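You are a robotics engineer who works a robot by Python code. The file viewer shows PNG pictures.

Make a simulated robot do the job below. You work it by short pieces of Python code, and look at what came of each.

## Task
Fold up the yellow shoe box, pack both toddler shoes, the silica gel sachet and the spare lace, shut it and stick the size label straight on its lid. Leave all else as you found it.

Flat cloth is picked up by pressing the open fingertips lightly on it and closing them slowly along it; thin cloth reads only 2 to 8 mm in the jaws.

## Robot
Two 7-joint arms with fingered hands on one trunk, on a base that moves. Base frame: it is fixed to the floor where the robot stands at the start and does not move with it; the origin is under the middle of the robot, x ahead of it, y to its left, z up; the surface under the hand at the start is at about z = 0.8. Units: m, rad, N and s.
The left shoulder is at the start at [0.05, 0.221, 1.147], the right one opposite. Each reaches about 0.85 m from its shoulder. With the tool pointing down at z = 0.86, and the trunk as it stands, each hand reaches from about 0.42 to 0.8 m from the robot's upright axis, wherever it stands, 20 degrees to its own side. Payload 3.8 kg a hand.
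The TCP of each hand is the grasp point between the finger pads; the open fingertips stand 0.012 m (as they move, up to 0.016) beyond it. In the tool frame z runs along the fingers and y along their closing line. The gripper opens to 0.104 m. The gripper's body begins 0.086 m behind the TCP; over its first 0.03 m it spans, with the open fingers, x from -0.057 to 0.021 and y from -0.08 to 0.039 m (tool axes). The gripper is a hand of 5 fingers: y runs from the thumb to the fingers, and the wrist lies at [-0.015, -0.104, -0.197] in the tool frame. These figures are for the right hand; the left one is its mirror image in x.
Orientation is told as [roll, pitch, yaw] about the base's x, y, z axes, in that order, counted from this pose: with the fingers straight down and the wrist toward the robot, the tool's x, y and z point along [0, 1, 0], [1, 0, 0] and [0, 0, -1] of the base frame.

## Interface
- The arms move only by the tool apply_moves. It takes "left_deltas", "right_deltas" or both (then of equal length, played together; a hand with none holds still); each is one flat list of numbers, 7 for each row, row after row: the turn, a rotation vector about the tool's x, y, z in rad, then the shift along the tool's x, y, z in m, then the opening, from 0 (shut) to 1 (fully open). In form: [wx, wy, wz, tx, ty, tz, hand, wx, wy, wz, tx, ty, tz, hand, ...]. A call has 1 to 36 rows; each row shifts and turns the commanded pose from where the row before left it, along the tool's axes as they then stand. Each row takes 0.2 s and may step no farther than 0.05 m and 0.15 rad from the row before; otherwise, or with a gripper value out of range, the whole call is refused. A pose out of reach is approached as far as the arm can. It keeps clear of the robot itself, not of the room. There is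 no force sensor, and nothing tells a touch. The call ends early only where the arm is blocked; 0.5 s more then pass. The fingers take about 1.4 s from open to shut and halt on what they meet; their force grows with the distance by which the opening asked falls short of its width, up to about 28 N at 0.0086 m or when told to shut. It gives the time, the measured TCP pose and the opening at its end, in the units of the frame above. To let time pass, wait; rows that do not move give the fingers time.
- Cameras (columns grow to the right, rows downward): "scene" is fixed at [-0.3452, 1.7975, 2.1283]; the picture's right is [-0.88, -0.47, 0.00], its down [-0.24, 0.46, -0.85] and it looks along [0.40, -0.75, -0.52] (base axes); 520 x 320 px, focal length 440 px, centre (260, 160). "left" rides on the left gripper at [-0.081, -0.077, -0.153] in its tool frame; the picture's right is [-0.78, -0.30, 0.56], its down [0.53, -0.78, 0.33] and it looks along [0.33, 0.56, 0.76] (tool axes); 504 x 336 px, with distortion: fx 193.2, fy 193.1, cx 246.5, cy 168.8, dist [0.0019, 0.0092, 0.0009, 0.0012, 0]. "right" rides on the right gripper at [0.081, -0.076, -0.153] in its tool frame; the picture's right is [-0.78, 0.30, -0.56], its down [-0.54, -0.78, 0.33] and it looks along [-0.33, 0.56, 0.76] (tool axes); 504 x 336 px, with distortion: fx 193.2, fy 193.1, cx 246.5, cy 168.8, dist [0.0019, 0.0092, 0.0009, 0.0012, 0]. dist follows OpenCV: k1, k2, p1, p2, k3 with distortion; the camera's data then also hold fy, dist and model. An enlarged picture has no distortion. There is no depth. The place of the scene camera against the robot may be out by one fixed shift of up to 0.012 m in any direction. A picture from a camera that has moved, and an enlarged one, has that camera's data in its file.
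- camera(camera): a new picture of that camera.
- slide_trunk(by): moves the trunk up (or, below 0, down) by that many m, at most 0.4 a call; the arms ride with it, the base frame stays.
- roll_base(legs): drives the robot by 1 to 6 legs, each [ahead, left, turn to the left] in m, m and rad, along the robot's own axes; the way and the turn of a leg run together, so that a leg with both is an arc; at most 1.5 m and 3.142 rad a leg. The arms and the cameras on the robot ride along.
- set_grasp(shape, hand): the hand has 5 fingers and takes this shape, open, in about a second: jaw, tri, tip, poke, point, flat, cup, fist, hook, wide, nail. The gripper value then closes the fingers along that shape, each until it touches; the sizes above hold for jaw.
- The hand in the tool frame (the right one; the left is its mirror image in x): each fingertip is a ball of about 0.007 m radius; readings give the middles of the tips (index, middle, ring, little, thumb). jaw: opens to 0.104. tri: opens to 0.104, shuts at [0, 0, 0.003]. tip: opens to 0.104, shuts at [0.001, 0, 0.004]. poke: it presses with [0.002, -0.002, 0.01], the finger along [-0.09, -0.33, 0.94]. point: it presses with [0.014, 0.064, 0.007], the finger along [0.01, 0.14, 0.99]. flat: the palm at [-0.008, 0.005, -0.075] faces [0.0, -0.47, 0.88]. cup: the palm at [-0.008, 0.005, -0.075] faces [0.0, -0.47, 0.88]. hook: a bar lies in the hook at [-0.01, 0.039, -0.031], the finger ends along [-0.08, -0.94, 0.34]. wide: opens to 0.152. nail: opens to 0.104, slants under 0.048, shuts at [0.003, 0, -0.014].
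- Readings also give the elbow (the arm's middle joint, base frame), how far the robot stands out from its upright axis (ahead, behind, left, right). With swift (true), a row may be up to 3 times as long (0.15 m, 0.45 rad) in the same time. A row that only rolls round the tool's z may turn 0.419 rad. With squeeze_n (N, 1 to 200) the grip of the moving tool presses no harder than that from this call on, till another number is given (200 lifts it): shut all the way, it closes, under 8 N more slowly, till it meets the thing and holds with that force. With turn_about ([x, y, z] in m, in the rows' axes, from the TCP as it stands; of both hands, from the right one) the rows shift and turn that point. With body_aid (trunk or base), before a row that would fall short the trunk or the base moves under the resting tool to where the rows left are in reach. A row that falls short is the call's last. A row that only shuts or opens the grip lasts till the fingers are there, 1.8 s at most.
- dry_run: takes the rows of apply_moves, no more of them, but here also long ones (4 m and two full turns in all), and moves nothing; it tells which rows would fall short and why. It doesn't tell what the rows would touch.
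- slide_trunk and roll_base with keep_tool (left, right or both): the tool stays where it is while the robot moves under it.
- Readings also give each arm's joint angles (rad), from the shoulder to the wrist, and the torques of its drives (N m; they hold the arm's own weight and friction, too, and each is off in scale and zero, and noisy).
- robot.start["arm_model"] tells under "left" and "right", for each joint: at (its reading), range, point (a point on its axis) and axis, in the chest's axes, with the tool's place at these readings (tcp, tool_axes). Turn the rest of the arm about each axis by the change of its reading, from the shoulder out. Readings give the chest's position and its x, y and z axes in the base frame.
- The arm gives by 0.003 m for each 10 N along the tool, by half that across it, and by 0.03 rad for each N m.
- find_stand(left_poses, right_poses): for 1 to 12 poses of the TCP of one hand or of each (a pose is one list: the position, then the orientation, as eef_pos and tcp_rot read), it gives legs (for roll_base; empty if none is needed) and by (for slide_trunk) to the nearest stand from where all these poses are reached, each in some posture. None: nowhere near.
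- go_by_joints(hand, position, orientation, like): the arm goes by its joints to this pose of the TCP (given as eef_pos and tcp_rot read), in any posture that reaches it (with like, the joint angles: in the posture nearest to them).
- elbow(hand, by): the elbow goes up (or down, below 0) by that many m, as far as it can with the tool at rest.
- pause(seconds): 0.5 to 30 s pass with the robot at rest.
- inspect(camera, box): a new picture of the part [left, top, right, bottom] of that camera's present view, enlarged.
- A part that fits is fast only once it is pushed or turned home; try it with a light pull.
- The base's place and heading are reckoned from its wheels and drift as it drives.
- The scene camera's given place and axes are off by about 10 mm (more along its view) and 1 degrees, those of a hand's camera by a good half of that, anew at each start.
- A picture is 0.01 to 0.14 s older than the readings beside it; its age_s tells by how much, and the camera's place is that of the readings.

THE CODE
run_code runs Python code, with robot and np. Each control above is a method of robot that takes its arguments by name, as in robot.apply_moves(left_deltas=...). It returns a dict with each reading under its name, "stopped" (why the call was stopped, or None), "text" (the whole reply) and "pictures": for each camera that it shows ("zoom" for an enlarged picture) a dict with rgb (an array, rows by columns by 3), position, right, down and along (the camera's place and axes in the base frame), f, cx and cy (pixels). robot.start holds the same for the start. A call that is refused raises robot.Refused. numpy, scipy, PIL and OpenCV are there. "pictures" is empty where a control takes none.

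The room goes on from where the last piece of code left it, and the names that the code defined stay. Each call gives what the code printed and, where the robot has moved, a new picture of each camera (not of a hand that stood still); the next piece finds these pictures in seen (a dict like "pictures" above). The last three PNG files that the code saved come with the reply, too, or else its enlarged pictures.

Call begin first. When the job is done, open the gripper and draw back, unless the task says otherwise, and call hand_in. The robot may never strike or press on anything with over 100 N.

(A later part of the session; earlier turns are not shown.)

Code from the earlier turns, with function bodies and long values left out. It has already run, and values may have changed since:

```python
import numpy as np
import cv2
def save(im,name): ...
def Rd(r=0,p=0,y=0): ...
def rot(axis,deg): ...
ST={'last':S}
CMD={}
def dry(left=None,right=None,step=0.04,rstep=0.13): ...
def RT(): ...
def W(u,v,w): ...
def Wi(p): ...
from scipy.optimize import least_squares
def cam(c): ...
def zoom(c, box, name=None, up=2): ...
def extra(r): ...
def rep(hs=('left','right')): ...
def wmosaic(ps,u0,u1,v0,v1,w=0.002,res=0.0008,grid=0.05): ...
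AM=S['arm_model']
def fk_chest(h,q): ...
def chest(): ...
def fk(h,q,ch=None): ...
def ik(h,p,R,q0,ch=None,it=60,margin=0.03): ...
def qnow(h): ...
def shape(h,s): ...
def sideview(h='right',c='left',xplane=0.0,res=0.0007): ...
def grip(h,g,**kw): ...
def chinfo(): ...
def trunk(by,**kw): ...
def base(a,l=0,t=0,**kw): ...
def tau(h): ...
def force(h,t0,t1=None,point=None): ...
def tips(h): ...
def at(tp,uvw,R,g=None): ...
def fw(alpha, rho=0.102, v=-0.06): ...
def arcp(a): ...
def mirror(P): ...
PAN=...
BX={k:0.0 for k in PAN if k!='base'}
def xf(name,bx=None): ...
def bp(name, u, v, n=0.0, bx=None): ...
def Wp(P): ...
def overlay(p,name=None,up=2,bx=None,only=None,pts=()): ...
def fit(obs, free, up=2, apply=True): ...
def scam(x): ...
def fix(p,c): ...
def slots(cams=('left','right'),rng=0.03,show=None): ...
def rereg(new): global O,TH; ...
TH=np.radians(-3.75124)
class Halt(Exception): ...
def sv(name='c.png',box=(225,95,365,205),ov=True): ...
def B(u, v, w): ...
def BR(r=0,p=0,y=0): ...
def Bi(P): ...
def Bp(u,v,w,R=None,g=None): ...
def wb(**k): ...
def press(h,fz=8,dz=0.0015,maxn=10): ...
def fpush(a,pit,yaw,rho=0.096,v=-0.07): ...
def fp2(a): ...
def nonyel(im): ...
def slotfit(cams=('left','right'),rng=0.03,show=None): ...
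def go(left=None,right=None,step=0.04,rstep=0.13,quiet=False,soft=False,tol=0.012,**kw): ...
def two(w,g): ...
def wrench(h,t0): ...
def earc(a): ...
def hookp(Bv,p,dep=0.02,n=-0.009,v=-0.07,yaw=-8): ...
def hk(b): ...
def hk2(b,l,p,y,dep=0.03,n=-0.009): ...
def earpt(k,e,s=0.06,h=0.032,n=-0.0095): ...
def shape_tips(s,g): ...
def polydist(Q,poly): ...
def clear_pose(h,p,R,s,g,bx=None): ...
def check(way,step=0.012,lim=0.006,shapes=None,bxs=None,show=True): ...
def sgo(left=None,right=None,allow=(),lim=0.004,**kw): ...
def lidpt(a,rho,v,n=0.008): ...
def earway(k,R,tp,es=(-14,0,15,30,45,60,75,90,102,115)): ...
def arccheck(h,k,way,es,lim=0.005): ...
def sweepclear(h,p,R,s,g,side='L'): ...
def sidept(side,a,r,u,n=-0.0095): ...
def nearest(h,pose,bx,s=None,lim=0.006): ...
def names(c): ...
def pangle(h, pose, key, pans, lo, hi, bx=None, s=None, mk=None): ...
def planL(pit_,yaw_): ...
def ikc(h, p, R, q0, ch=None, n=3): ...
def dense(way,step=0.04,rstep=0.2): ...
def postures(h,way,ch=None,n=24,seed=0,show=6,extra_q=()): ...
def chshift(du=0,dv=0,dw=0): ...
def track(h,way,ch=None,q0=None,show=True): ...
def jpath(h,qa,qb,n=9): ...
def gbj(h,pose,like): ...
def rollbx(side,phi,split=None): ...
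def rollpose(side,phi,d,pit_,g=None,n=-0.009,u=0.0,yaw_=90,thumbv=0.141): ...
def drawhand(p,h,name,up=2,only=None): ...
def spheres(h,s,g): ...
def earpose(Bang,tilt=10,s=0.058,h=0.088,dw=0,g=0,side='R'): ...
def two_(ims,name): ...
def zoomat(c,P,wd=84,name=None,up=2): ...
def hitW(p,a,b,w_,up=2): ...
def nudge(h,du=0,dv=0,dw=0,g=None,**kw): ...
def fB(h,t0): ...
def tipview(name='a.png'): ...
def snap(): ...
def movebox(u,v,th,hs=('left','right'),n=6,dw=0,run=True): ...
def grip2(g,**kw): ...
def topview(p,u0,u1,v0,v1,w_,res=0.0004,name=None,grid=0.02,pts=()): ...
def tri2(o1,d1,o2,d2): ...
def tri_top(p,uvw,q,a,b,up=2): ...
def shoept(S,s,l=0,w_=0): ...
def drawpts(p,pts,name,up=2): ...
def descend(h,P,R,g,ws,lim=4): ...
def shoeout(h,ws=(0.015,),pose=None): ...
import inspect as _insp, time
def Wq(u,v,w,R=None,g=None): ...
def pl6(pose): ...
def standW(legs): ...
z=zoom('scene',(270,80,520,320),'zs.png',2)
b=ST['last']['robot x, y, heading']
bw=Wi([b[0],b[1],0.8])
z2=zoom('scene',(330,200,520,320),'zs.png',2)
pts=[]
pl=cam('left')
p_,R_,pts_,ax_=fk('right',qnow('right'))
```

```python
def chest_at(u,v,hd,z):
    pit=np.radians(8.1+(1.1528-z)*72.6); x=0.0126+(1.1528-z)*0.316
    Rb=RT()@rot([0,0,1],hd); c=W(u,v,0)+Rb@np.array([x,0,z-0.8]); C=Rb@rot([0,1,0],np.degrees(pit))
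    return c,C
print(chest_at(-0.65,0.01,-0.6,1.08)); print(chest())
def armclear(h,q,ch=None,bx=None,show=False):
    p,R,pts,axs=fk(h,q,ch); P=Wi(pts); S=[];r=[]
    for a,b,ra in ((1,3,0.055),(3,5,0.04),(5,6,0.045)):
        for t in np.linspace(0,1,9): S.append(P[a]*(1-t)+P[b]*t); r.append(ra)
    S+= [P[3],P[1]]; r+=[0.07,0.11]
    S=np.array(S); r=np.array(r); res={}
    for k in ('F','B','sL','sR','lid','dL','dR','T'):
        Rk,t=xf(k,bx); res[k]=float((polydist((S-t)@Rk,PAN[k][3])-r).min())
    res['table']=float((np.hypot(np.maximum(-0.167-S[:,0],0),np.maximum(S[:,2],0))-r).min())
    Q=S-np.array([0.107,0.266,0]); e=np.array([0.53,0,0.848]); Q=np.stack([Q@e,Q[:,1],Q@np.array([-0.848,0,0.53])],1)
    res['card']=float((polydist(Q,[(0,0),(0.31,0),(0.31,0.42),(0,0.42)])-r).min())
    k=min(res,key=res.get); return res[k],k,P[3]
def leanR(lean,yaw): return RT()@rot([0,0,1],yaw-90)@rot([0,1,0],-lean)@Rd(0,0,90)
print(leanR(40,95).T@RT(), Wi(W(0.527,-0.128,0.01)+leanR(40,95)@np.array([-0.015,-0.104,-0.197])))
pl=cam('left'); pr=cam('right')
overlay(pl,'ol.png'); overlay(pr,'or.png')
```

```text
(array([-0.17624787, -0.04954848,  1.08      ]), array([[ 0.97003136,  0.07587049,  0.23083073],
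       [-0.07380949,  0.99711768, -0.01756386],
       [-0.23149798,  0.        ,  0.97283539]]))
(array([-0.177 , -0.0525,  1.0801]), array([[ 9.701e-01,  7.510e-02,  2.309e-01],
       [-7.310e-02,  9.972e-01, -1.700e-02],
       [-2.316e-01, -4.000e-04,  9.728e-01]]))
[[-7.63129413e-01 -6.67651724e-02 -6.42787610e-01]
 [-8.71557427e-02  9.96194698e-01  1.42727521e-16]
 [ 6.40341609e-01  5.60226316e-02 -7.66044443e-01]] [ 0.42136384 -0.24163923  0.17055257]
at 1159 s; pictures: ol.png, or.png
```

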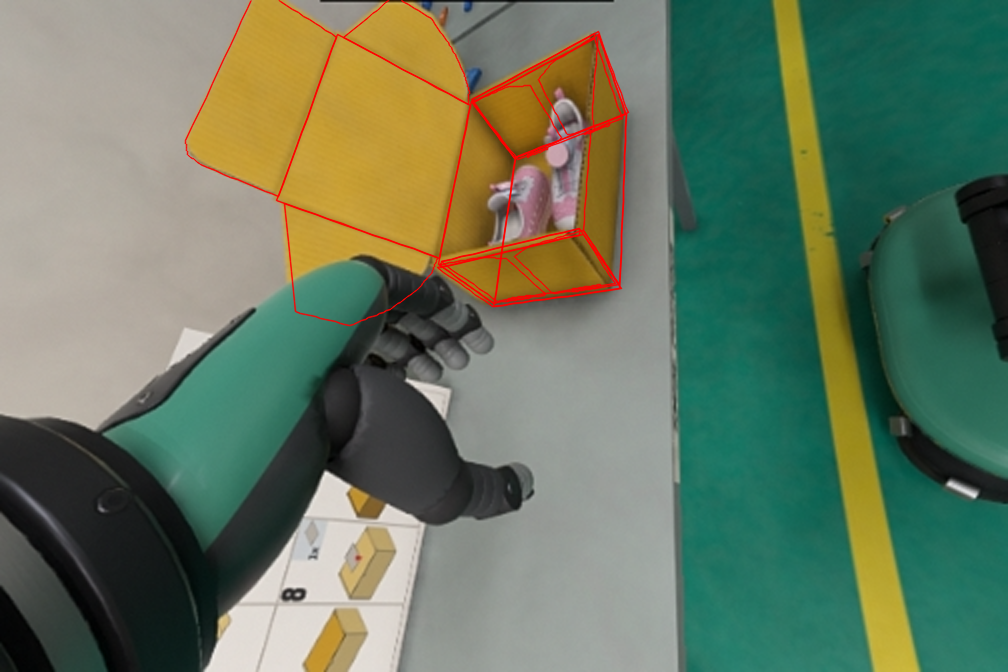

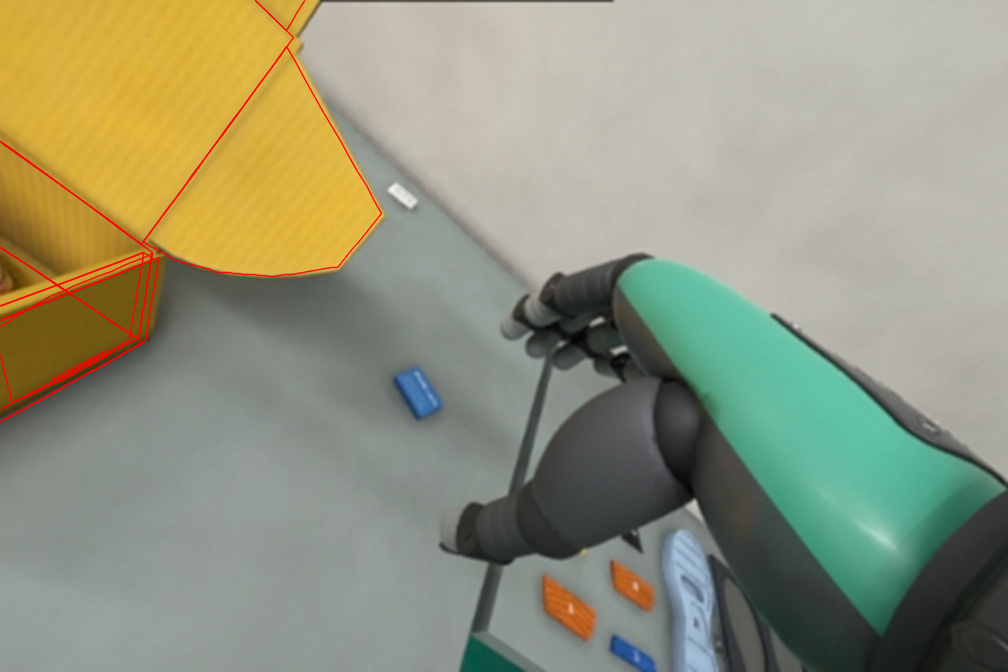

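```python
BX['u']=-0.0212; BX['v']=0.0135; BX['th']=-0.8
import itertools
rg=np.array(AM['right']['range']); out=[]
t_=time.time()
for u_,v_,hd,zc in itertools.product((-0.45,-0.42,-0.39),(-0.28,-0.22,-0.16),(35,50,65),(1.02,1.08)):
    legd=np.hypot(u_+0.125,v_+0.44)
    if legd<0.35: continue
    ch=chest_at(u_,v_,hd,zc)
    for lean in (25,42):
        q=np.array([1.5,0.9,-0.8,0.8,1.2,-0.8,-0.5])
        q,e=ik('right',W(0.522,-0.128,0.010),leanR(lean,95),q,ch)
        if e>2e-3: continue
        q,e=ikc('right',W(0.522,-0.128,0.010),leanR(lean,95),q,ch,8)
        c,k,el=armclear('right',q,ch)
        out.append((round(c,3),k,u_,v_,hd,zc,lean,round(legd,2),q.round(2).tolist(),el.round(2).tolist()))
print(time.time()-t_)
out.sort(key=lambda x:-x[0])
for o in out[:25]: print(o)
```

```text
1.5322253704071045
(0.058, 'dR', -0.39, -0.16, 35, 1.02, 42, np.float64(0.39), [1.47, 0.81, -0.71, 0.72, 1.55, -0.93, -1.72], [0.1, -0.33, 0.14])
(0.053, 'dR', -0.42, -0.22, 50, 1.02, 42, np.float64(0.37), [1.37, 1.04, -0.61, 0.67, 1.61, -0.91, -1.75], [0.09, -0.33, 0.15])
(0.053, 'dR', -0.39, -0.16, 50, 1.08, 42, np.float64(0.39), [0.96, 1.17, -0.54, 0.82, 1.85, -0.79, -1.84], [0.1, -0.33, 0.19])
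(0.049, 'dR', -0.42, -0.22, 65, 1.02, 42, np.float64(0.37), [1.01, 1.59, -0.9, 0.82, 2.43, -0.72, -1.93], [0.1, -0.33, 0.21])
(0.047, 'sR', -0.39, -0.16, 50, 1.02, 42, np.float64(0.39), [1.02, 1.33, -0.56, 0.99, 1.88, -0.82, -1.69], [0.1, -0.35, 0.16])
(0.043, 'dR', -0.39, -0.16, 65, 1.08, 42, np.float64(0.39), [1.91, 1.7, -2.04, 0.93, 2.67, -0.63, -2.14], [0.1, -0.32, 0.26])
(0.033, 'dR', -0.42, -0.22, 65, 1.08, 42, np.float64(0.37), [0.78, 1.37, -0.6, 0.63, 2.28, -0.74, -2.01], [0.09, -0.31, 0.22])
(0.028, 'dR', -0.42, -0.16, 50, 1.02, 42, np.float64(0.41), [1.26, 1.15, -0.55, 0.69, 1.73, -0.95, -1.83], [0.09, -0.3, 0.15])
(0.011, 'dR', -0.42, -0.16, 65, 1.02, 42, np.float64(0.41), [1.44, 1.66, -1.39, 0.77, 2.6, -0.8, -2.08], [0.09, -0.29, 0.21])
(0.004, 'sR', -0.39, -0.16, 65, 1.02, 42, np.float64(0.39), [1.67, 1.81, -1.59, 1.04, 2.47, -0.7, -1.97], [0.1, -0.33, 0.22])
(-0.0, 'dR', -0.42, -0.16, 65, 1.08, 42, np.float64(0.41), [0.64, 1.47, -0.7, 0.59, 2.65, -0.78, -2.21], [0.09, -0.27, 0.24])
(-0.002, 'dR', -0.39, -0.16, 35, 1.08, 42, np.float64(0.39), [1.52, 0.58, -0.69, 0.19, 1.64, -0.88, -2.1], [0.09, -0.27, 0.22])
(-0.011, 'dR', -0.45, -0.28, 65, 1.02, 42, np.float64(0.36), [1.58, 1.12, -0.62, 0.19, 1.66, -0.96, -2.03], [0.08, -0.27, 0.19])
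(-0.018, 'dR', -0.42, -0.16, 50, 1.08, 42, np.float64(0.41), [1.35, 0.94, -0.55, 0.28, 1.71, -0.93, -2.12], [0.08, -0.26, 0.21])
(-0.029, 'dR', -0.39, -0.16, 65, 1.02, 25, np.float64(0.39), [1.1, 1.47, -0.61, 0.49, 2.06, -1.23, -1.81], [0.13, -0.25, 0.19])
(-0.032, 'dR', -0.45, -0.22, 65, 1.02, 42, np.float64(0.39), [1.43, 1.24, -0.59, 0.26, 1.79, -1.01, -2.07], [0.08, -0.24, 0.18])
(-0.035, 'dR', -0.39, -0.16, 50, 1.02, 25, np.float64(0.39), [1.69, 0.97, -0.68, 0.24, 1.51, -1.28, -1.82], [0.13, -0.24, 0.2])
at 1159 s; pictures: none, as the robot has not moved
```

```python
def basepose():
    b=ST['last']['robot x, y, heading']; bw=Wi([b[0],b[1],0.8]); return bw[0],bw[1],np.degrees(b[2]-TH)
def baseto(u=None,v=None,**kw):
    u0,v0,hd=basepose(); d=np.array([(u0 if u is None else u)-u0,(v0 if v is None else v)-v0,0]); d=rot([0,0,1],-hd)@d
    return base(d[0],d[1],0,**kw)
def turnto(hd,**kw): return base(0,0,np.radians(hd-basepose()[2]),**kw)
def arminfo(h='right'):
    c,k,el=armclear(h,qnow(h)); print(h,'arm clear %.3f to %s; elbow'%(c,k),el.round(3),Wi(ST['last'][h+'_elbow']).round(3),'q',qnow(h).round(2))
turnto(25,keep_tool='right'); arminfo()
baseto(-0.65,-0.21,keep_tool='right'); arminfo()
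turnto(50,keep_tool='right'); arminfo()
rep()
```

```text
chest W [-0.6167  0.0228  0.2777] pitch 13.5 base W [-0.649  0.011] hd 24.9 [-0.157, 0.3] [0.594, 0.362, 0.547, 0.641]
right arm clear 0.281 to dR; elbow [-0.454 -0.446  0.332] [-0.453 -0.446  0.334] q [ 1.37  2.02 -0.83  1.8   1.7  -0.96  0.18]
chest W [-0.6189 -0.2019  0.2797] pitch 13.5 base W [-0.654 -0.222] hd 24.6 [-0.157, 0.3] [0.601, 0.372, 0.547, 0.575]
right arm clear 0.215 to table; elbow [-0.299 -0.608  0.252] [-0.301 -0.609  0.25 ] q [ 1.26  1.34 -0.45  2.03  1.05 -1.51  0.74]
chest W [-0.6293 -0.1903  0.2797] pitch 13.5 base W [-0.654 -0.22 ] hd 49.9 [-0.157, 0.3] [0.594, 0.357, 0.547, 0.647]
right arm clear 0.271 to table; elbow [-0.398 -0.582  0.352] [-0.395 -0.582  0.356] q [ 1.49  2.43 -0.9   2.19  1.5  -1.04  0.69]
left W [-0.5643  0.3894  0.2408] rpy [ 0.1  0.  -9.9] gap 0.0599 jaw err mm [0. 0. 0.] deg [0. 0. 0.] q [ 1.53  1.13 -0.7   1.56  1.83 -1.66 -0.58]
right W [-0.003  -0.3383  0.2683] rpy [  0.  -14.8  10. ] gap 0.0843 jaw err mm [0. 0. 0.] deg [0. 0. 0.] q [ 1.49  2.43 -0.9   2.19  1.5  -1.04  0.69]
at 1172 s; pictures: scene, right, left
```

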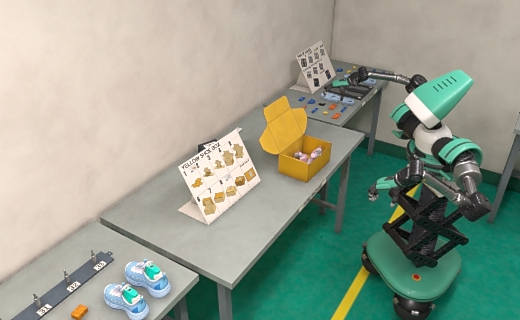

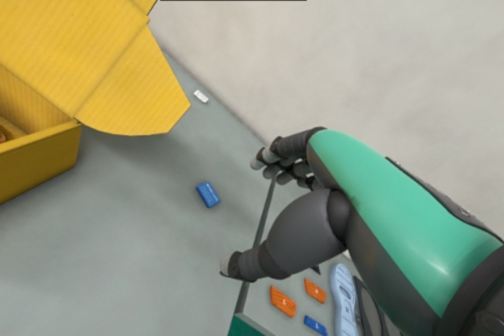

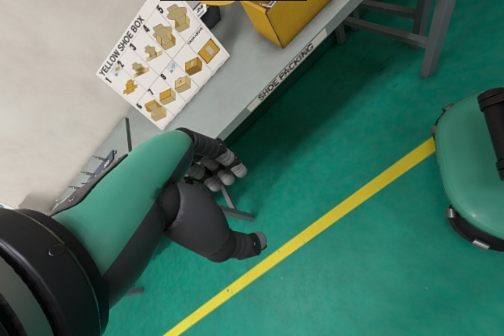

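```python
pl=cam('left')
print('leg',hitW(pl,430,76,-0.8,up=1).round(3),hitW(pl,421,75,-0.8,up=1).round(3))
zoom('left',(300,0,504,136),'zl.png')
RS=leanR(42,95)
way=[Wq(0.03,-0.35,0.25,leanR(10,50),0.7),Wq(0.07,-0.35,0.22,RS,0.65)]
track('right',[(CMD['right'][0],CMD['right'][1],0.8)]+way)
sgo(right=way); arminfo()
trunk(-0.045); arminfo(); rep(['right'])
```

```text
leg [-0.103 -0.464 -0.8  ] [-0.065 -0.453 -0.8  ]
err 0.000 margins [1.01 0.22 1.23 0.32 0.89 0.65 1.53] at [9 0 9 0 9 4 9] of 10 end [ 1.96  2.16 -1.33  1.77  1.97 -1.1  -1.47]
check(22): clear
right W [ 0.0704 -0.3516  0.2215] rpy [-41.9  -0.2  94.9] gap 0.0687 jaw err mm [ 0.4 -1.6  1.5] deg [ 0.2  0.1 -0.1] q [ 1.88  2.18 -1.29  1.77  2.03 -1.07 -1.49]
right arm clear 0.240 to dR; elbow [-0.331 -0.576  0.267] [-0.333 -0.578  0.268] q [ 1.88  2.18 -1.29  1.77  2.03 -1.07 -1.49]
chest W [-0.6159 -0.1741  0.2287] pitch 17.6 base W [-0.654 -0.22 ] hd 49.9 [-0.112, 0.345] [0.593, 0.358, 0.532, 0.682]
right arm clear 0.216 to table; elbow [-0.337 -0.568  0.23 ] [-0.337 -0.567  0.229] q [ 1.86  2.24 -1.23  1.78  2.12 -1.07 -1.53]
right W [ 0.0692 -0.3523  0.1774] rpy [-41.9  -0.1  94.9] gap 0.0687 jaw err mm [0. 0. 0.] deg [0. 0. 0.] q [ 1.86  2.24 -1.23  1.78  2.12 -1.07 -1.53]
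at 1176 s; pictures: scene, right, left, zl.png
```

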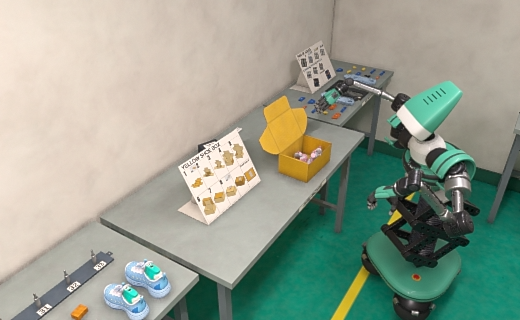

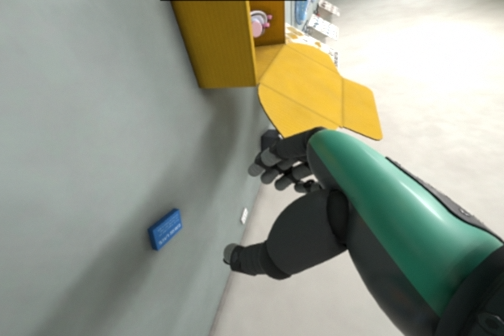

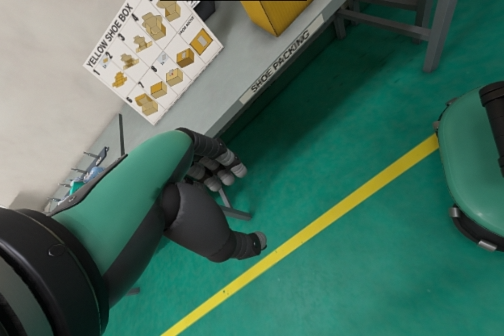

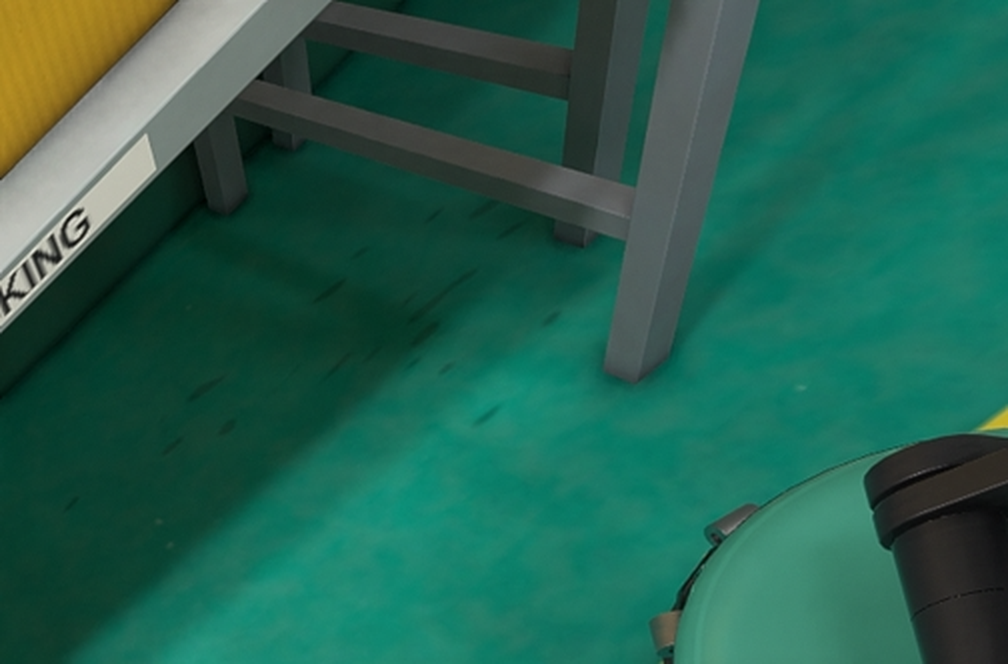

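```python
baseto(-0.50,-0.215); arminfo()
r=baseto(-0.41,-0.215); arminfo(); print(r.get('stopped')); rep()
zoom('scene',(270,60,520,300),'zs.png',2)
```

```text
chest W [-0.46   -0.1691  0.2287] pitch 17.6 base W [-0.499 -0.215] hd 49.9 [-0.112, 0.344] [0.592, 0.356, 0.533, 0.68]
right arm clear 0.129 to table; elbow [-0.181 -0.563  0.23 ] [-0.182 -0.563  0.228] q [ 1.86  2.24 -1.23  1.78  2.11 -1.07 -1.53]
chest W [-0.367  -0.1685  0.2286] pitch 17.7 base W [-0.408 -0.213] hd 49.5 [-0.112, 0.344] [0.595, 0.388, 0.531, 0.683]
right arm clear 0.095 to sR; elbow [-0.088 -0.563  0.229] [-0.089 -0.56   0.231] q [ 1.86  2.24 -1.23  1.78  2.11 -1.06 -1.53]
None
left W [-0.3132  0.395   0.1952] rpy [-0.1  0.1 -9.8] gap 0.0599 jaw err mm [0. 0. 0.] deg [0. 0. 0.] q [ 1.37  0.99 -0.28  1.62  1.66 -1.86 -0.5 ]
right W [ 0.3188 -0.3445  0.1745] rpy [-41.7   0.1  95. ] gap 0.0687 jaw err mm [0. 0. 0.] deg [0. 0. 0.] q [ 1.86  2.24 -1.23  1.78  2.11 -1.06 -1.53]
at 1179 s; pictures: scene, right, left, zs.png
```

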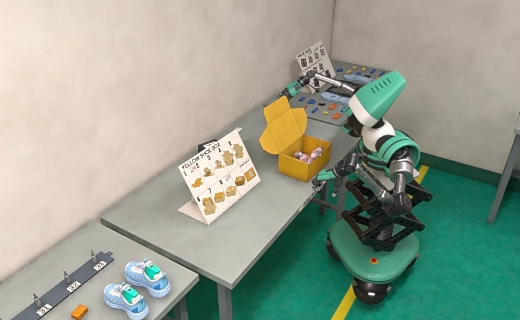

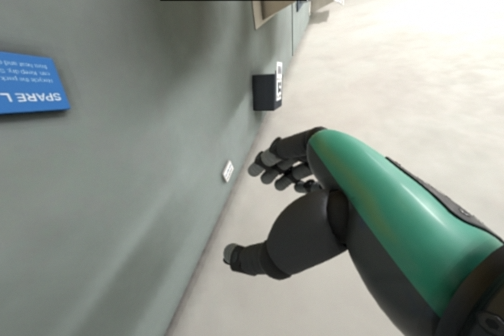

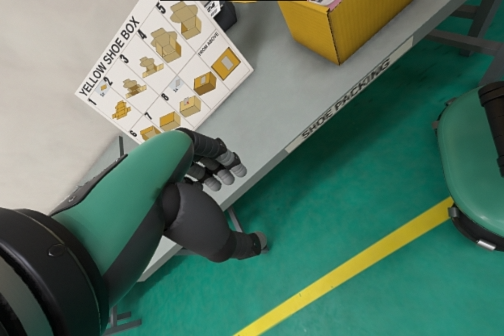

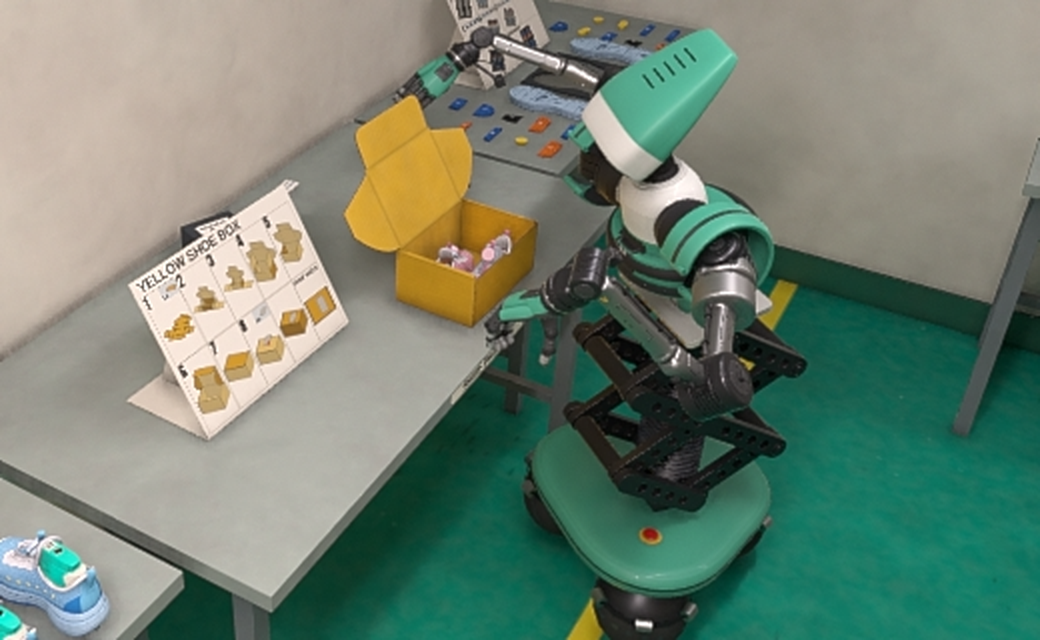

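```python
way=[Wq(0.42,-0.25,0.12,RS,0.65),Wq(0.47,-0.16,0.08,RS,0.65),Wq(0.50,-0.13,0.05,RS,0.65),Wq(0.522,-0.128,0.012,RS,0.65)]
qs=track('right',[(CMD['right'][0],CMD['right'][1],0.65)]+way)
print([ (round(armclear('right',q)[0],3),armclear('right',q)[1]) for q in qs])
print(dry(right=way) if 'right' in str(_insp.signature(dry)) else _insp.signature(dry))
sgo(right=way[0]); arminfo()
sgo(right=way[1],step=0.025); arminfo()
pr=cam('right'); save(cv2.resize(pr['rgb'],None,fx=2,fy=2,interpolation=cv2.INTER_CUBIC),'pr.png')
z1=zoomat('right',[0.527,-0.128,0.005],90,'z1.png')
topview(z1,0.47,0.60,-0.19,-0.07,0.008,0.0002,'top.png',grid=0.01)
```

```text
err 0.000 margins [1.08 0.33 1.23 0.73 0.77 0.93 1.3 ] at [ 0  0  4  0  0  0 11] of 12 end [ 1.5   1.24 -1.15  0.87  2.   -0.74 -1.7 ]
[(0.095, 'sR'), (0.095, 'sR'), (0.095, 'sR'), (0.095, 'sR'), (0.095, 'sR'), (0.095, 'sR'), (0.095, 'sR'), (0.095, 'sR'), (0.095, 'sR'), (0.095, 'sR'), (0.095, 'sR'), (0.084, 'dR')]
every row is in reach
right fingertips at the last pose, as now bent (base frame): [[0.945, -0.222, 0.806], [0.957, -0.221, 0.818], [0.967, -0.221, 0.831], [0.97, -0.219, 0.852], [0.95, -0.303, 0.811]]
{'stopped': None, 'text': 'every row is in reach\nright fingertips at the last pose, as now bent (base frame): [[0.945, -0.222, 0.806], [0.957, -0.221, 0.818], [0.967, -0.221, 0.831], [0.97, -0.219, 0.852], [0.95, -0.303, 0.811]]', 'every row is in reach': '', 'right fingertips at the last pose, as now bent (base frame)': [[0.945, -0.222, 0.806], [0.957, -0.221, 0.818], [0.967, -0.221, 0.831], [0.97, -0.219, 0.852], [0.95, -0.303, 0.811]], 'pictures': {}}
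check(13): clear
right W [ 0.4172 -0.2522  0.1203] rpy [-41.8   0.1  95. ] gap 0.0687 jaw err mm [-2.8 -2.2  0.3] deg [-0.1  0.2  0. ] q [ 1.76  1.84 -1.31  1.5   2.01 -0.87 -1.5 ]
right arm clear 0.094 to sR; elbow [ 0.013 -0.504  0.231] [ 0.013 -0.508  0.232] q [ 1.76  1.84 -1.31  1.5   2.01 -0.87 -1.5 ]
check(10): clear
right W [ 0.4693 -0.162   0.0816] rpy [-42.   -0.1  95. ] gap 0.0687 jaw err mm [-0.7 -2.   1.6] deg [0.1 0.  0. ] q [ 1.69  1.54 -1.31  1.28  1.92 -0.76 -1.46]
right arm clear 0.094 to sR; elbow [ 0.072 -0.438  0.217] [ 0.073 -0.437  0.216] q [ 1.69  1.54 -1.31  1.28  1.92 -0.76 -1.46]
at 1183 s; pictures: scene, right, pr.png, z1.png, top.png
```

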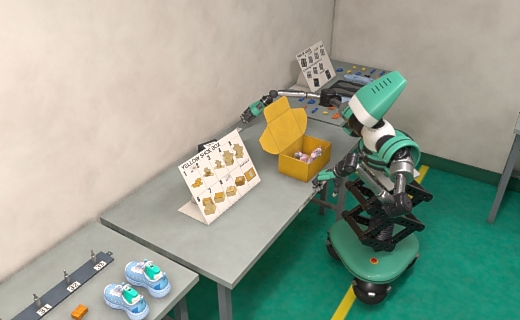

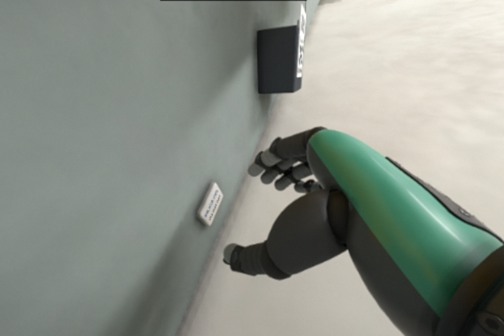

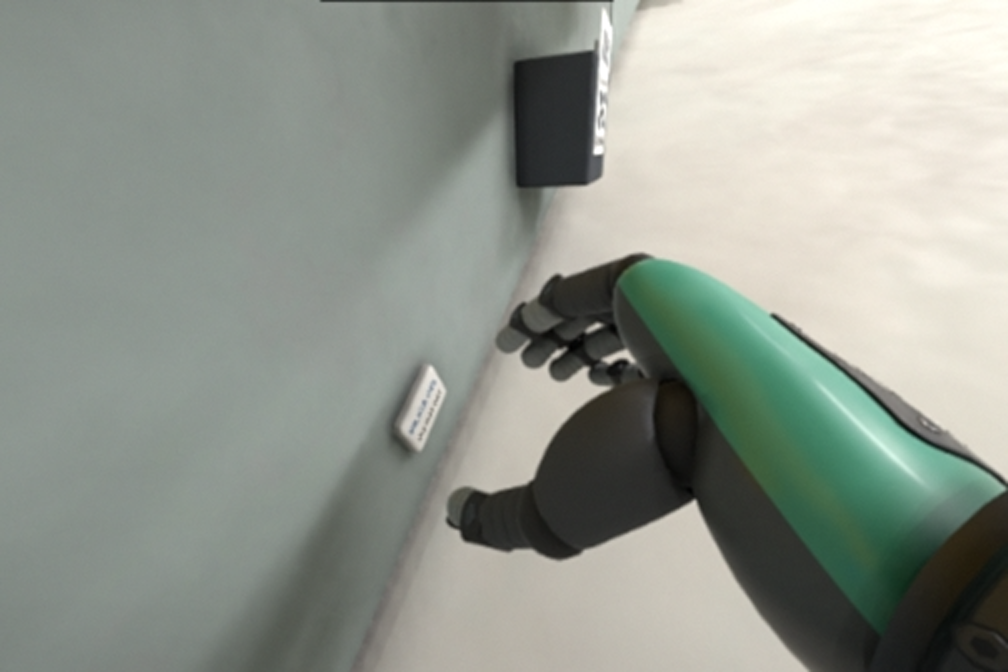

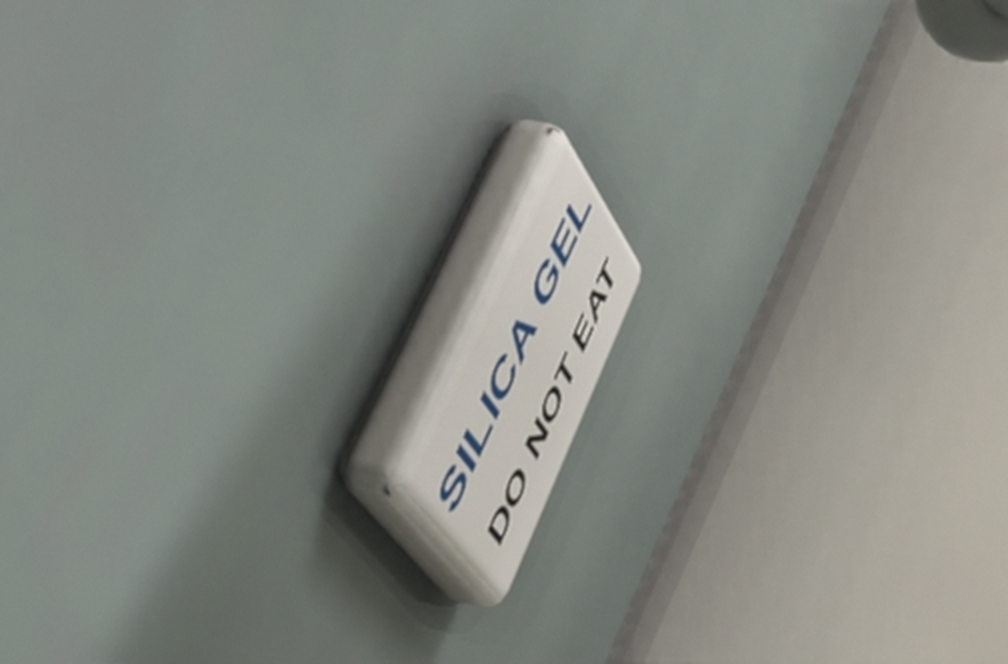

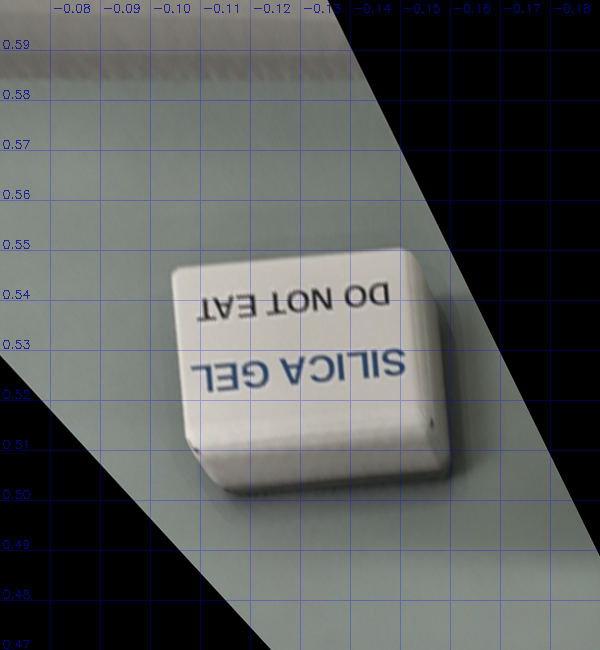

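```python
ft=np.array(ST['last']['right_fingertips']); print(ft)
TI=np.array([0.006,0.033,0.0052]); TT=np.array([0.0,-0.033,0.003])
def pinchR(lean,yaw,ti=TI,tt=TT):
    def f(x):
        R=leanR(lean,yaw+x[1])@rot([1,0,0],x[0]); d=RT().T@R@(ti-tt)
        return [d[2]*100,np.degrees(np.arctan2(d[1],d[0]))-yaw]
    x=least_squares(f,[0,0]).x; return leanR(lean,yaw+x[1])@rot([1,0,0],x[0])
RS2=pinchR(39,94.5); TM=(TI+TT)/2
ps=at(TM,[0.531,-0.130,0.007],RS2,0.68)
qs=track('right',[(CMD['right'][0],CMD['right'][1],0.65),ps]); print(armclear('right',qs[-1]))
print(nearest('right',ps,BX,lim=0.02))
sgo(right=at(TM,[0.522,-0.130,0.04],RS2,0.68),step=0.02); arminfo()
sgo(right=at(TM,[0.531,-0.130,0.02],RS2,0.68),step=0.01); arminfo()
print(tips('right').round(4))
z1=zoomat('right',[0.531,-0.13,0.012],130,'z1.png')
```

```text
[[ 0.0053  0.0391  0.0037]
 [-0.0116  0.0413  0.0037]
 [-0.0272  0.0408 -0.0001]
 [-0.0429  0.0424 -0.0132]
 [-0.0002 -0.0407  0.003 ]]
err 0.000 margins [1.31 1.03 1.28 0.7  0.77 1.24 1.28] at [0 0 0 3 3 3 3] of 4 end [ 1.52  1.19 -1.15  0.74  2.09 -0.76 -1.73]
(0.06781786991059996, 'dR', array([ 0.10738445, -0.34940801,  0.18186028]))
[('idx', 'table', 1), ('thumb', 'table', -2), ('mid', 'table', 11)]
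check(6): clear
right W [ 0.5204 -0.1313  0.0468] rpy [-39.3  -4.5  91.8] gap 0.0714 jaw err mm [-1.3 -0.9  1.7] deg [-0.2 -0.2  0.1] q [ 1.64  1.27 -1.27  0.87  2.05 -0.76 -1.61]
right arm clear 0.087 to dR; elbow [ 0.103 -0.369  0.199] [ 0.104 -0.372  0.196] q [ 1.64  1.27 -1.27  0.87  2.05 -0.76 -1.61]
check(2): clear
right W [ 0.5282 -0.1304  0.0264] rpy [-39.3  -4.4  91.8] gap 0.0714 jaw err mm [-2.6  0.1  1.3] deg [-0.3 -0.2  0.1] q [ 1.6   1.22 -1.24  0.78  2.1  -0.76 -1.69]
right arm clear 0.073 to dR; elbow [ 0.107 -0.355  0.191] [ 0.108 -0.356  0.192] q [ 1.6   1.22 -1.24  0.78  2.1  -0.76 -1.69]
[[ 0.5238 -0.0881  0.0229]
 [ 0.5381 -0.0877  0.0342]
 [ 0.5481 -0.0888  0.0467]
 [ 0.5517 -0.0902  0.0669]
 [ 0.532  -0.1734  0.0204]]
at 1185 s; pictures: scene, right, z1.png
```

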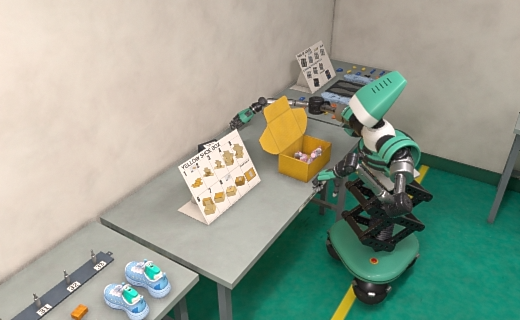

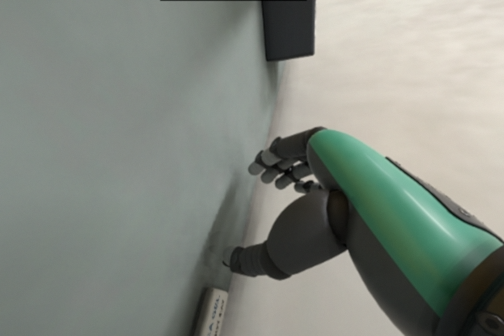

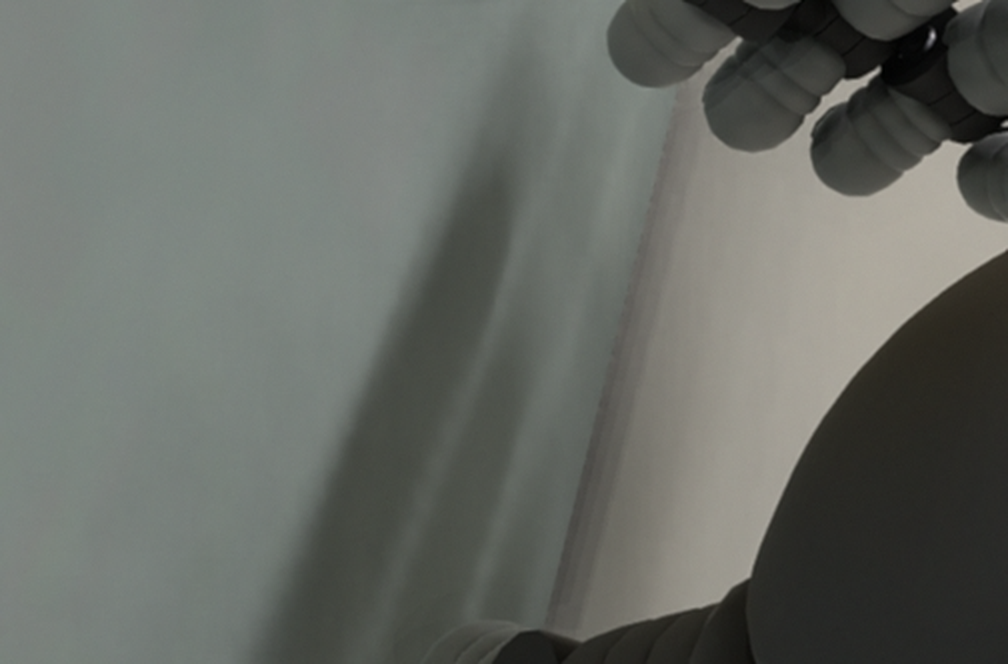

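```python
pr=cam('right'); print(hitW(pr,211,300,0.008,up=1).round(3))
zoom('right',(150,220,324,336),'z0.png')
sgo(right=[at(TM,[0.525,-0.130,0.05],RS2,0.68),Wq(0.47,-0.18,0.09,RS,0.68)],step=0.02); arminfo()
pr=cam('right'); save(cv2.resize(pr['rgb'],None,fx=2,fy=2,interpolation=cv2.INTER_CUBIC),'pr.png')
topview(pr,0.42,0.60,-0.32,-0.06,0.008,0.0003,'top.png',grid=0.02)
```

```text
[ 0.547 -0.202  0.008]
check(10): clear
right W [ 0.4688 -0.18    0.0907] rpy [-42.2   0.1  94.6] gap 0.0714 jaw err mm [-1.2  0.   0.7] deg [-0.1 -0.2 -0.4] q [ 1.72  1.58 -1.32  1.28  1.94 -0.79 -1.48]
right arm clear 0.094 to sR; elbow [ 0.066 -0.446  0.22 ] [ 0.067 -0.446  0.216] q [ 1.72  1.58 -1.32  1.28  1.94 -0.79 -1.48]
at 1187 s; pictures: scene, right, z0.png, pr.png, top.png
```

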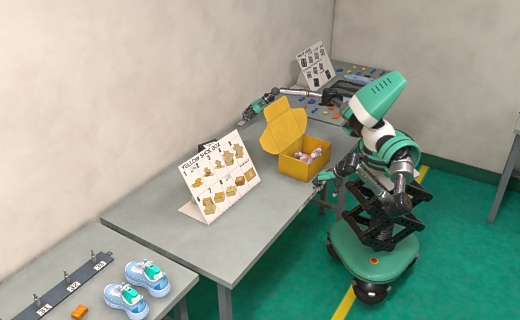

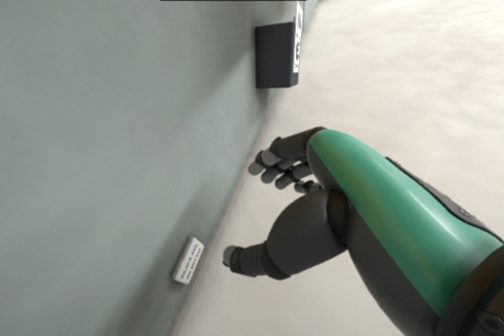

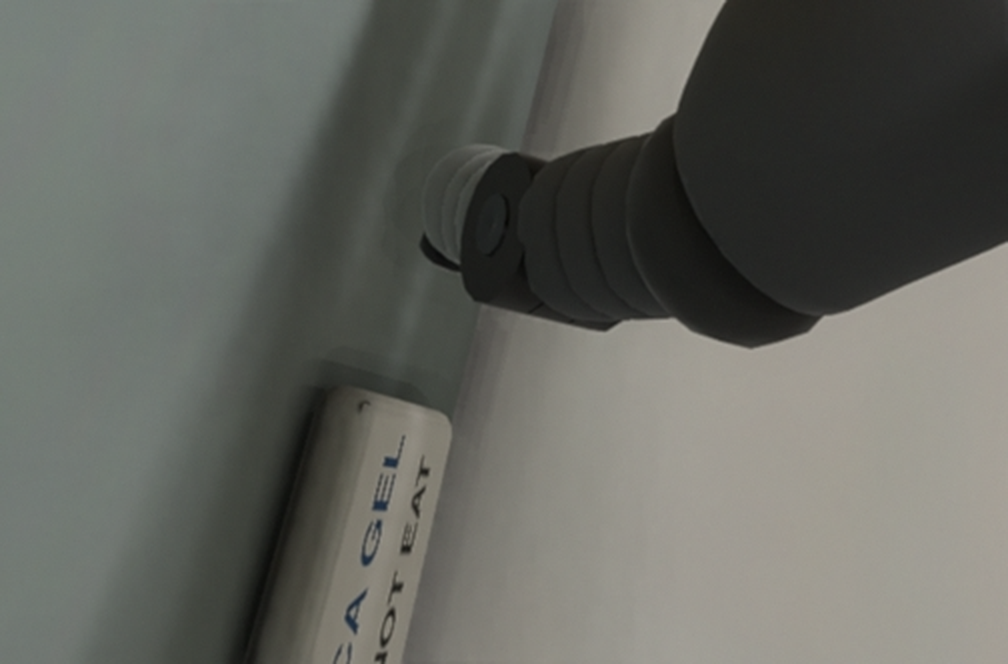

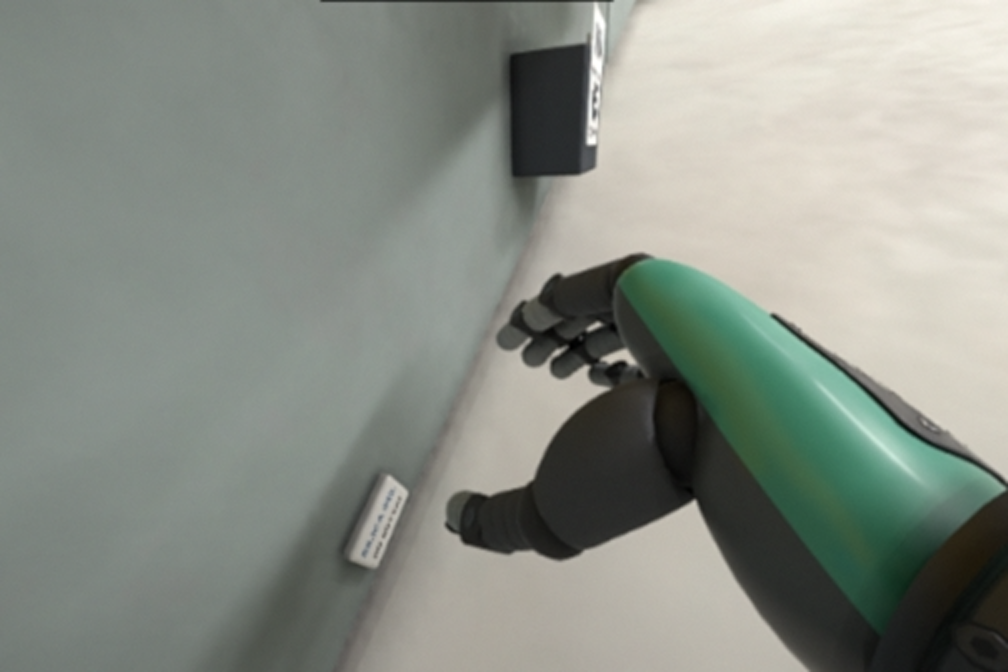

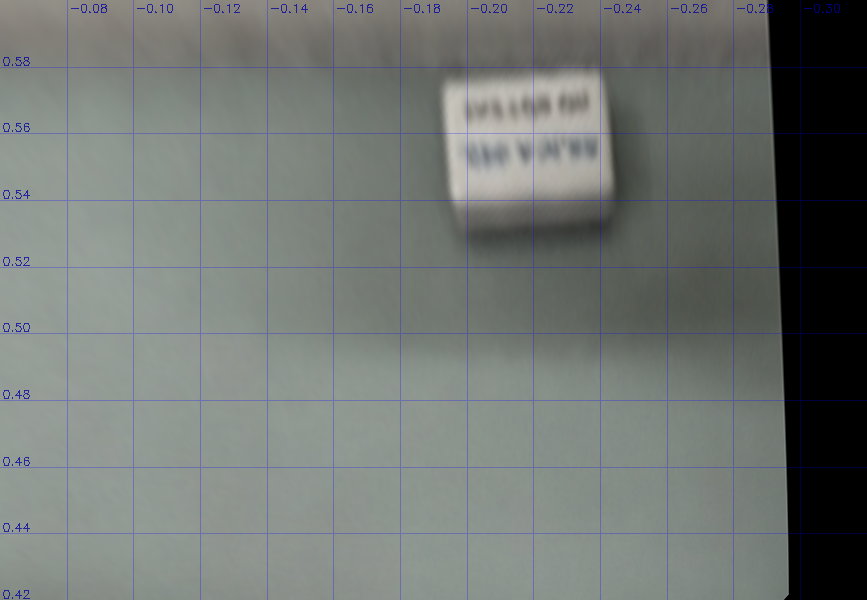

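```python
z1=zoomat('right',[0.559,-0.218,0.005],90,'z1.png')
topview(z1,0.50,0.62,-0.28,-0.16,0.008,0.0002,'top.png',grid=0.01)
for lean in (39,43,46):
  R_=pinchR(lean,94); ps=at(TM,[0.556,-0.218,0.007],R_,0.68)
  for du in (0,0.015,0.03):
    qs=track('right',[(CMD['right'][0],CMD['right'][1],0.65),ps],ch=chshift(du,0,0)); 
  print(lean,nearest('right',ps,BX,lim=0.03))
  names,C,r=spheres('right','jaw',0.68); P=Wi(ps[0]+C@ps[1].T); print('max u',(P[:,0]+r).max().round(4))
```

```text
err 0.002 margins [1.27 1.   1.27 0.16 0.65 0.99 0.9 ] at [0 0 0 4 4 4 4] of 5 end [ 1.66  1.05 -1.15  0.19  2.22 -1.02 -2.1 ]
err 0.000 margins [1.28 0.94 1.26 0.55 0.6  1.12 1.06] at [0 0 1 4 4 4 4] of 5 end [ 1.51  1.26 -1.15  0.59  2.27 -0.89 -1.95]
err 0.000 margins [1.28 0.9  1.24 0.75 0.53 1.21 1.11] at [0 0 2 4 4 4 4] of 5 end [ 1.49  1.37 -1.24  0.79  2.33 -0.8  -1.89]
39 [('ring', 'table', 25), ('idx', 'table', 1), ('thumb', 'table', -2), ('mid', 'table', 11)]
max u 0.5874
err 0.000 margins [1.27 1.   1.27 0.46 0.59 1.14 0.94] at [0 0 0 4 4 4 4] of 5 end [ 1.5   1.21 -1.09  0.5   2.28 -0.87 -2.06]
err 0.000 margins [1.28 0.94 1.25 0.69 0.5  1.23 1.01] at [0 0 1 4 4 0 4] of 5 end [ 1.45  1.33 -1.18  0.72  2.36 -0.77 -1.99]
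err 0.000 margins [1.28 0.9  1.22 0.85 0.44 1.26 1.04] at [0 0 2 4 4 0 4] of 5 end [ 1.47  1.43 -1.28  0.88  2.42 -0.69 -1.96]
43 [('ring', 'table', 27), ('idx', 'table', 1), ('thumb', 'table', -2), ('mid', 'table', 12)]
max u 0.5841
err 0.000 margins [1.27 1.   1.27 0.58 0.51 1.21 0.91] at [0 0 0 4 4 0 4] of 5 end [ 1.43  1.27 -1.09  0.61  2.36 -0.78 -2.09]
err 0.000 margins [1.28 0.94 1.24 0.77 0.42 1.23 0.95] at [0 0 2 4 4 0 4] of 5 end [ 1.41  1.38 -1.2   0.8   2.44 -0.69 -2.05]
err 0.000 margins [1.28 0.9  1.2  0.91 0.37 1.26 0.97] at [0 0 3 4 4 0 4] of 5 end [ 1.45  1.46 -1.31  0.95  2.5  -0.62 -2.03]
46 [('ring', 'table', 28), ('idx', 'table', 1), ('thumb', 'table', -2), ('mid', 'table', 13)]
max u 0.5815
at 1187 s; pictures: z1.png, top.png
```

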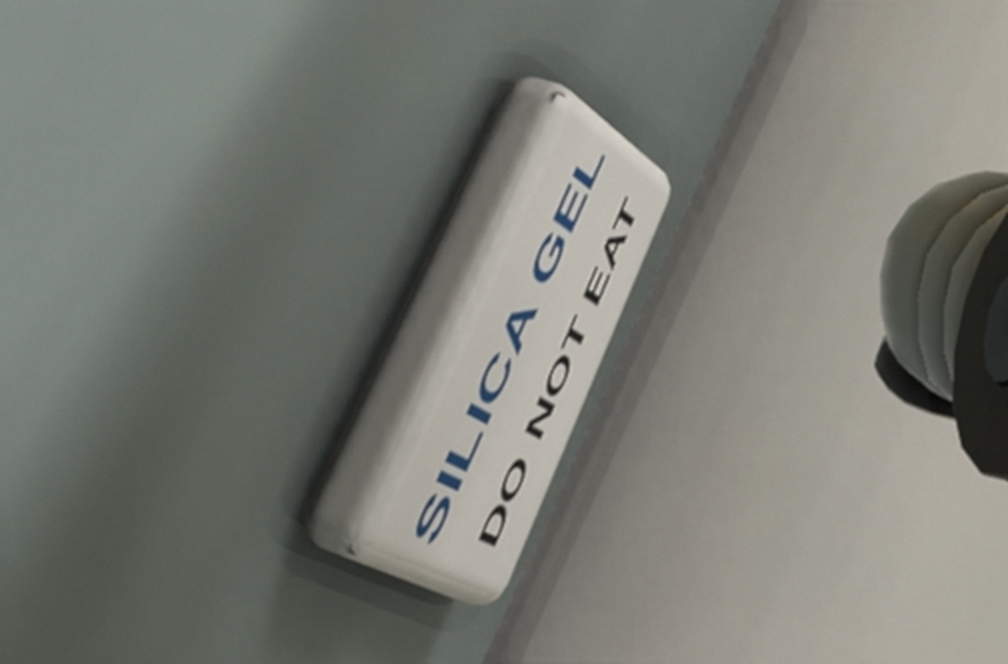

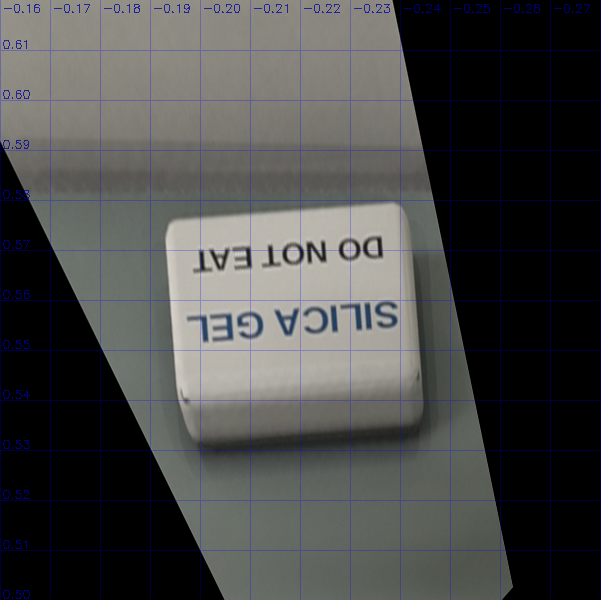

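```python
r=baseto(-0.388,-0.215); print(r.get('stopped')); arminfo()
RS2=pinchR(42,94.3)
sgo(right=at(TM,[0.535,-0.219,0.05],RS2,0.68),step=0.02); arminfo()
z1=zoomat('right',[0.559,-0.218,0.02],150,'z1.png')
topview(z1,0.50,0.62,-0.28,-0.16,0.008,0.0002,'top.png',grid=0.01)
```

```text
chest W [-0.3474 -0.1696  0.2275] pitch 17.8 base W [-0.385 -0.215] hd 49.8 [-0.112, 0.345] [0.647, 0.39, 0.531, 0.694]
None
right arm clear 0.090 to sR; elbow [ 0.088 -0.449  0.218] [ 0.089 -0.449  0.218] q [ 1.72  1.57 -1.32  1.28  1.94 -0.79 -1.48]
check(6): clear
right W [ 0.5334 -0.2189  0.0549] rpy [-42.1  -4.8  91.6] gap 0.0714 jaw err mm [-1.1  0.5 -0.1] deg [-0.1  0.1 -0.1] q [ 1.64  1.5  -1.34  1.    2.25 -0.75 -1.78]
right arm clear 0.091 to sR; elbow [ 0.098 -0.43   0.211] [ 0.099 -0.428  0.21 ] q [ 1.64  1.5  -1.34  1.    2.25 -0.75 -1.78]
at 1190 s; pictures: scene, right, left, z1.png, top.png
```

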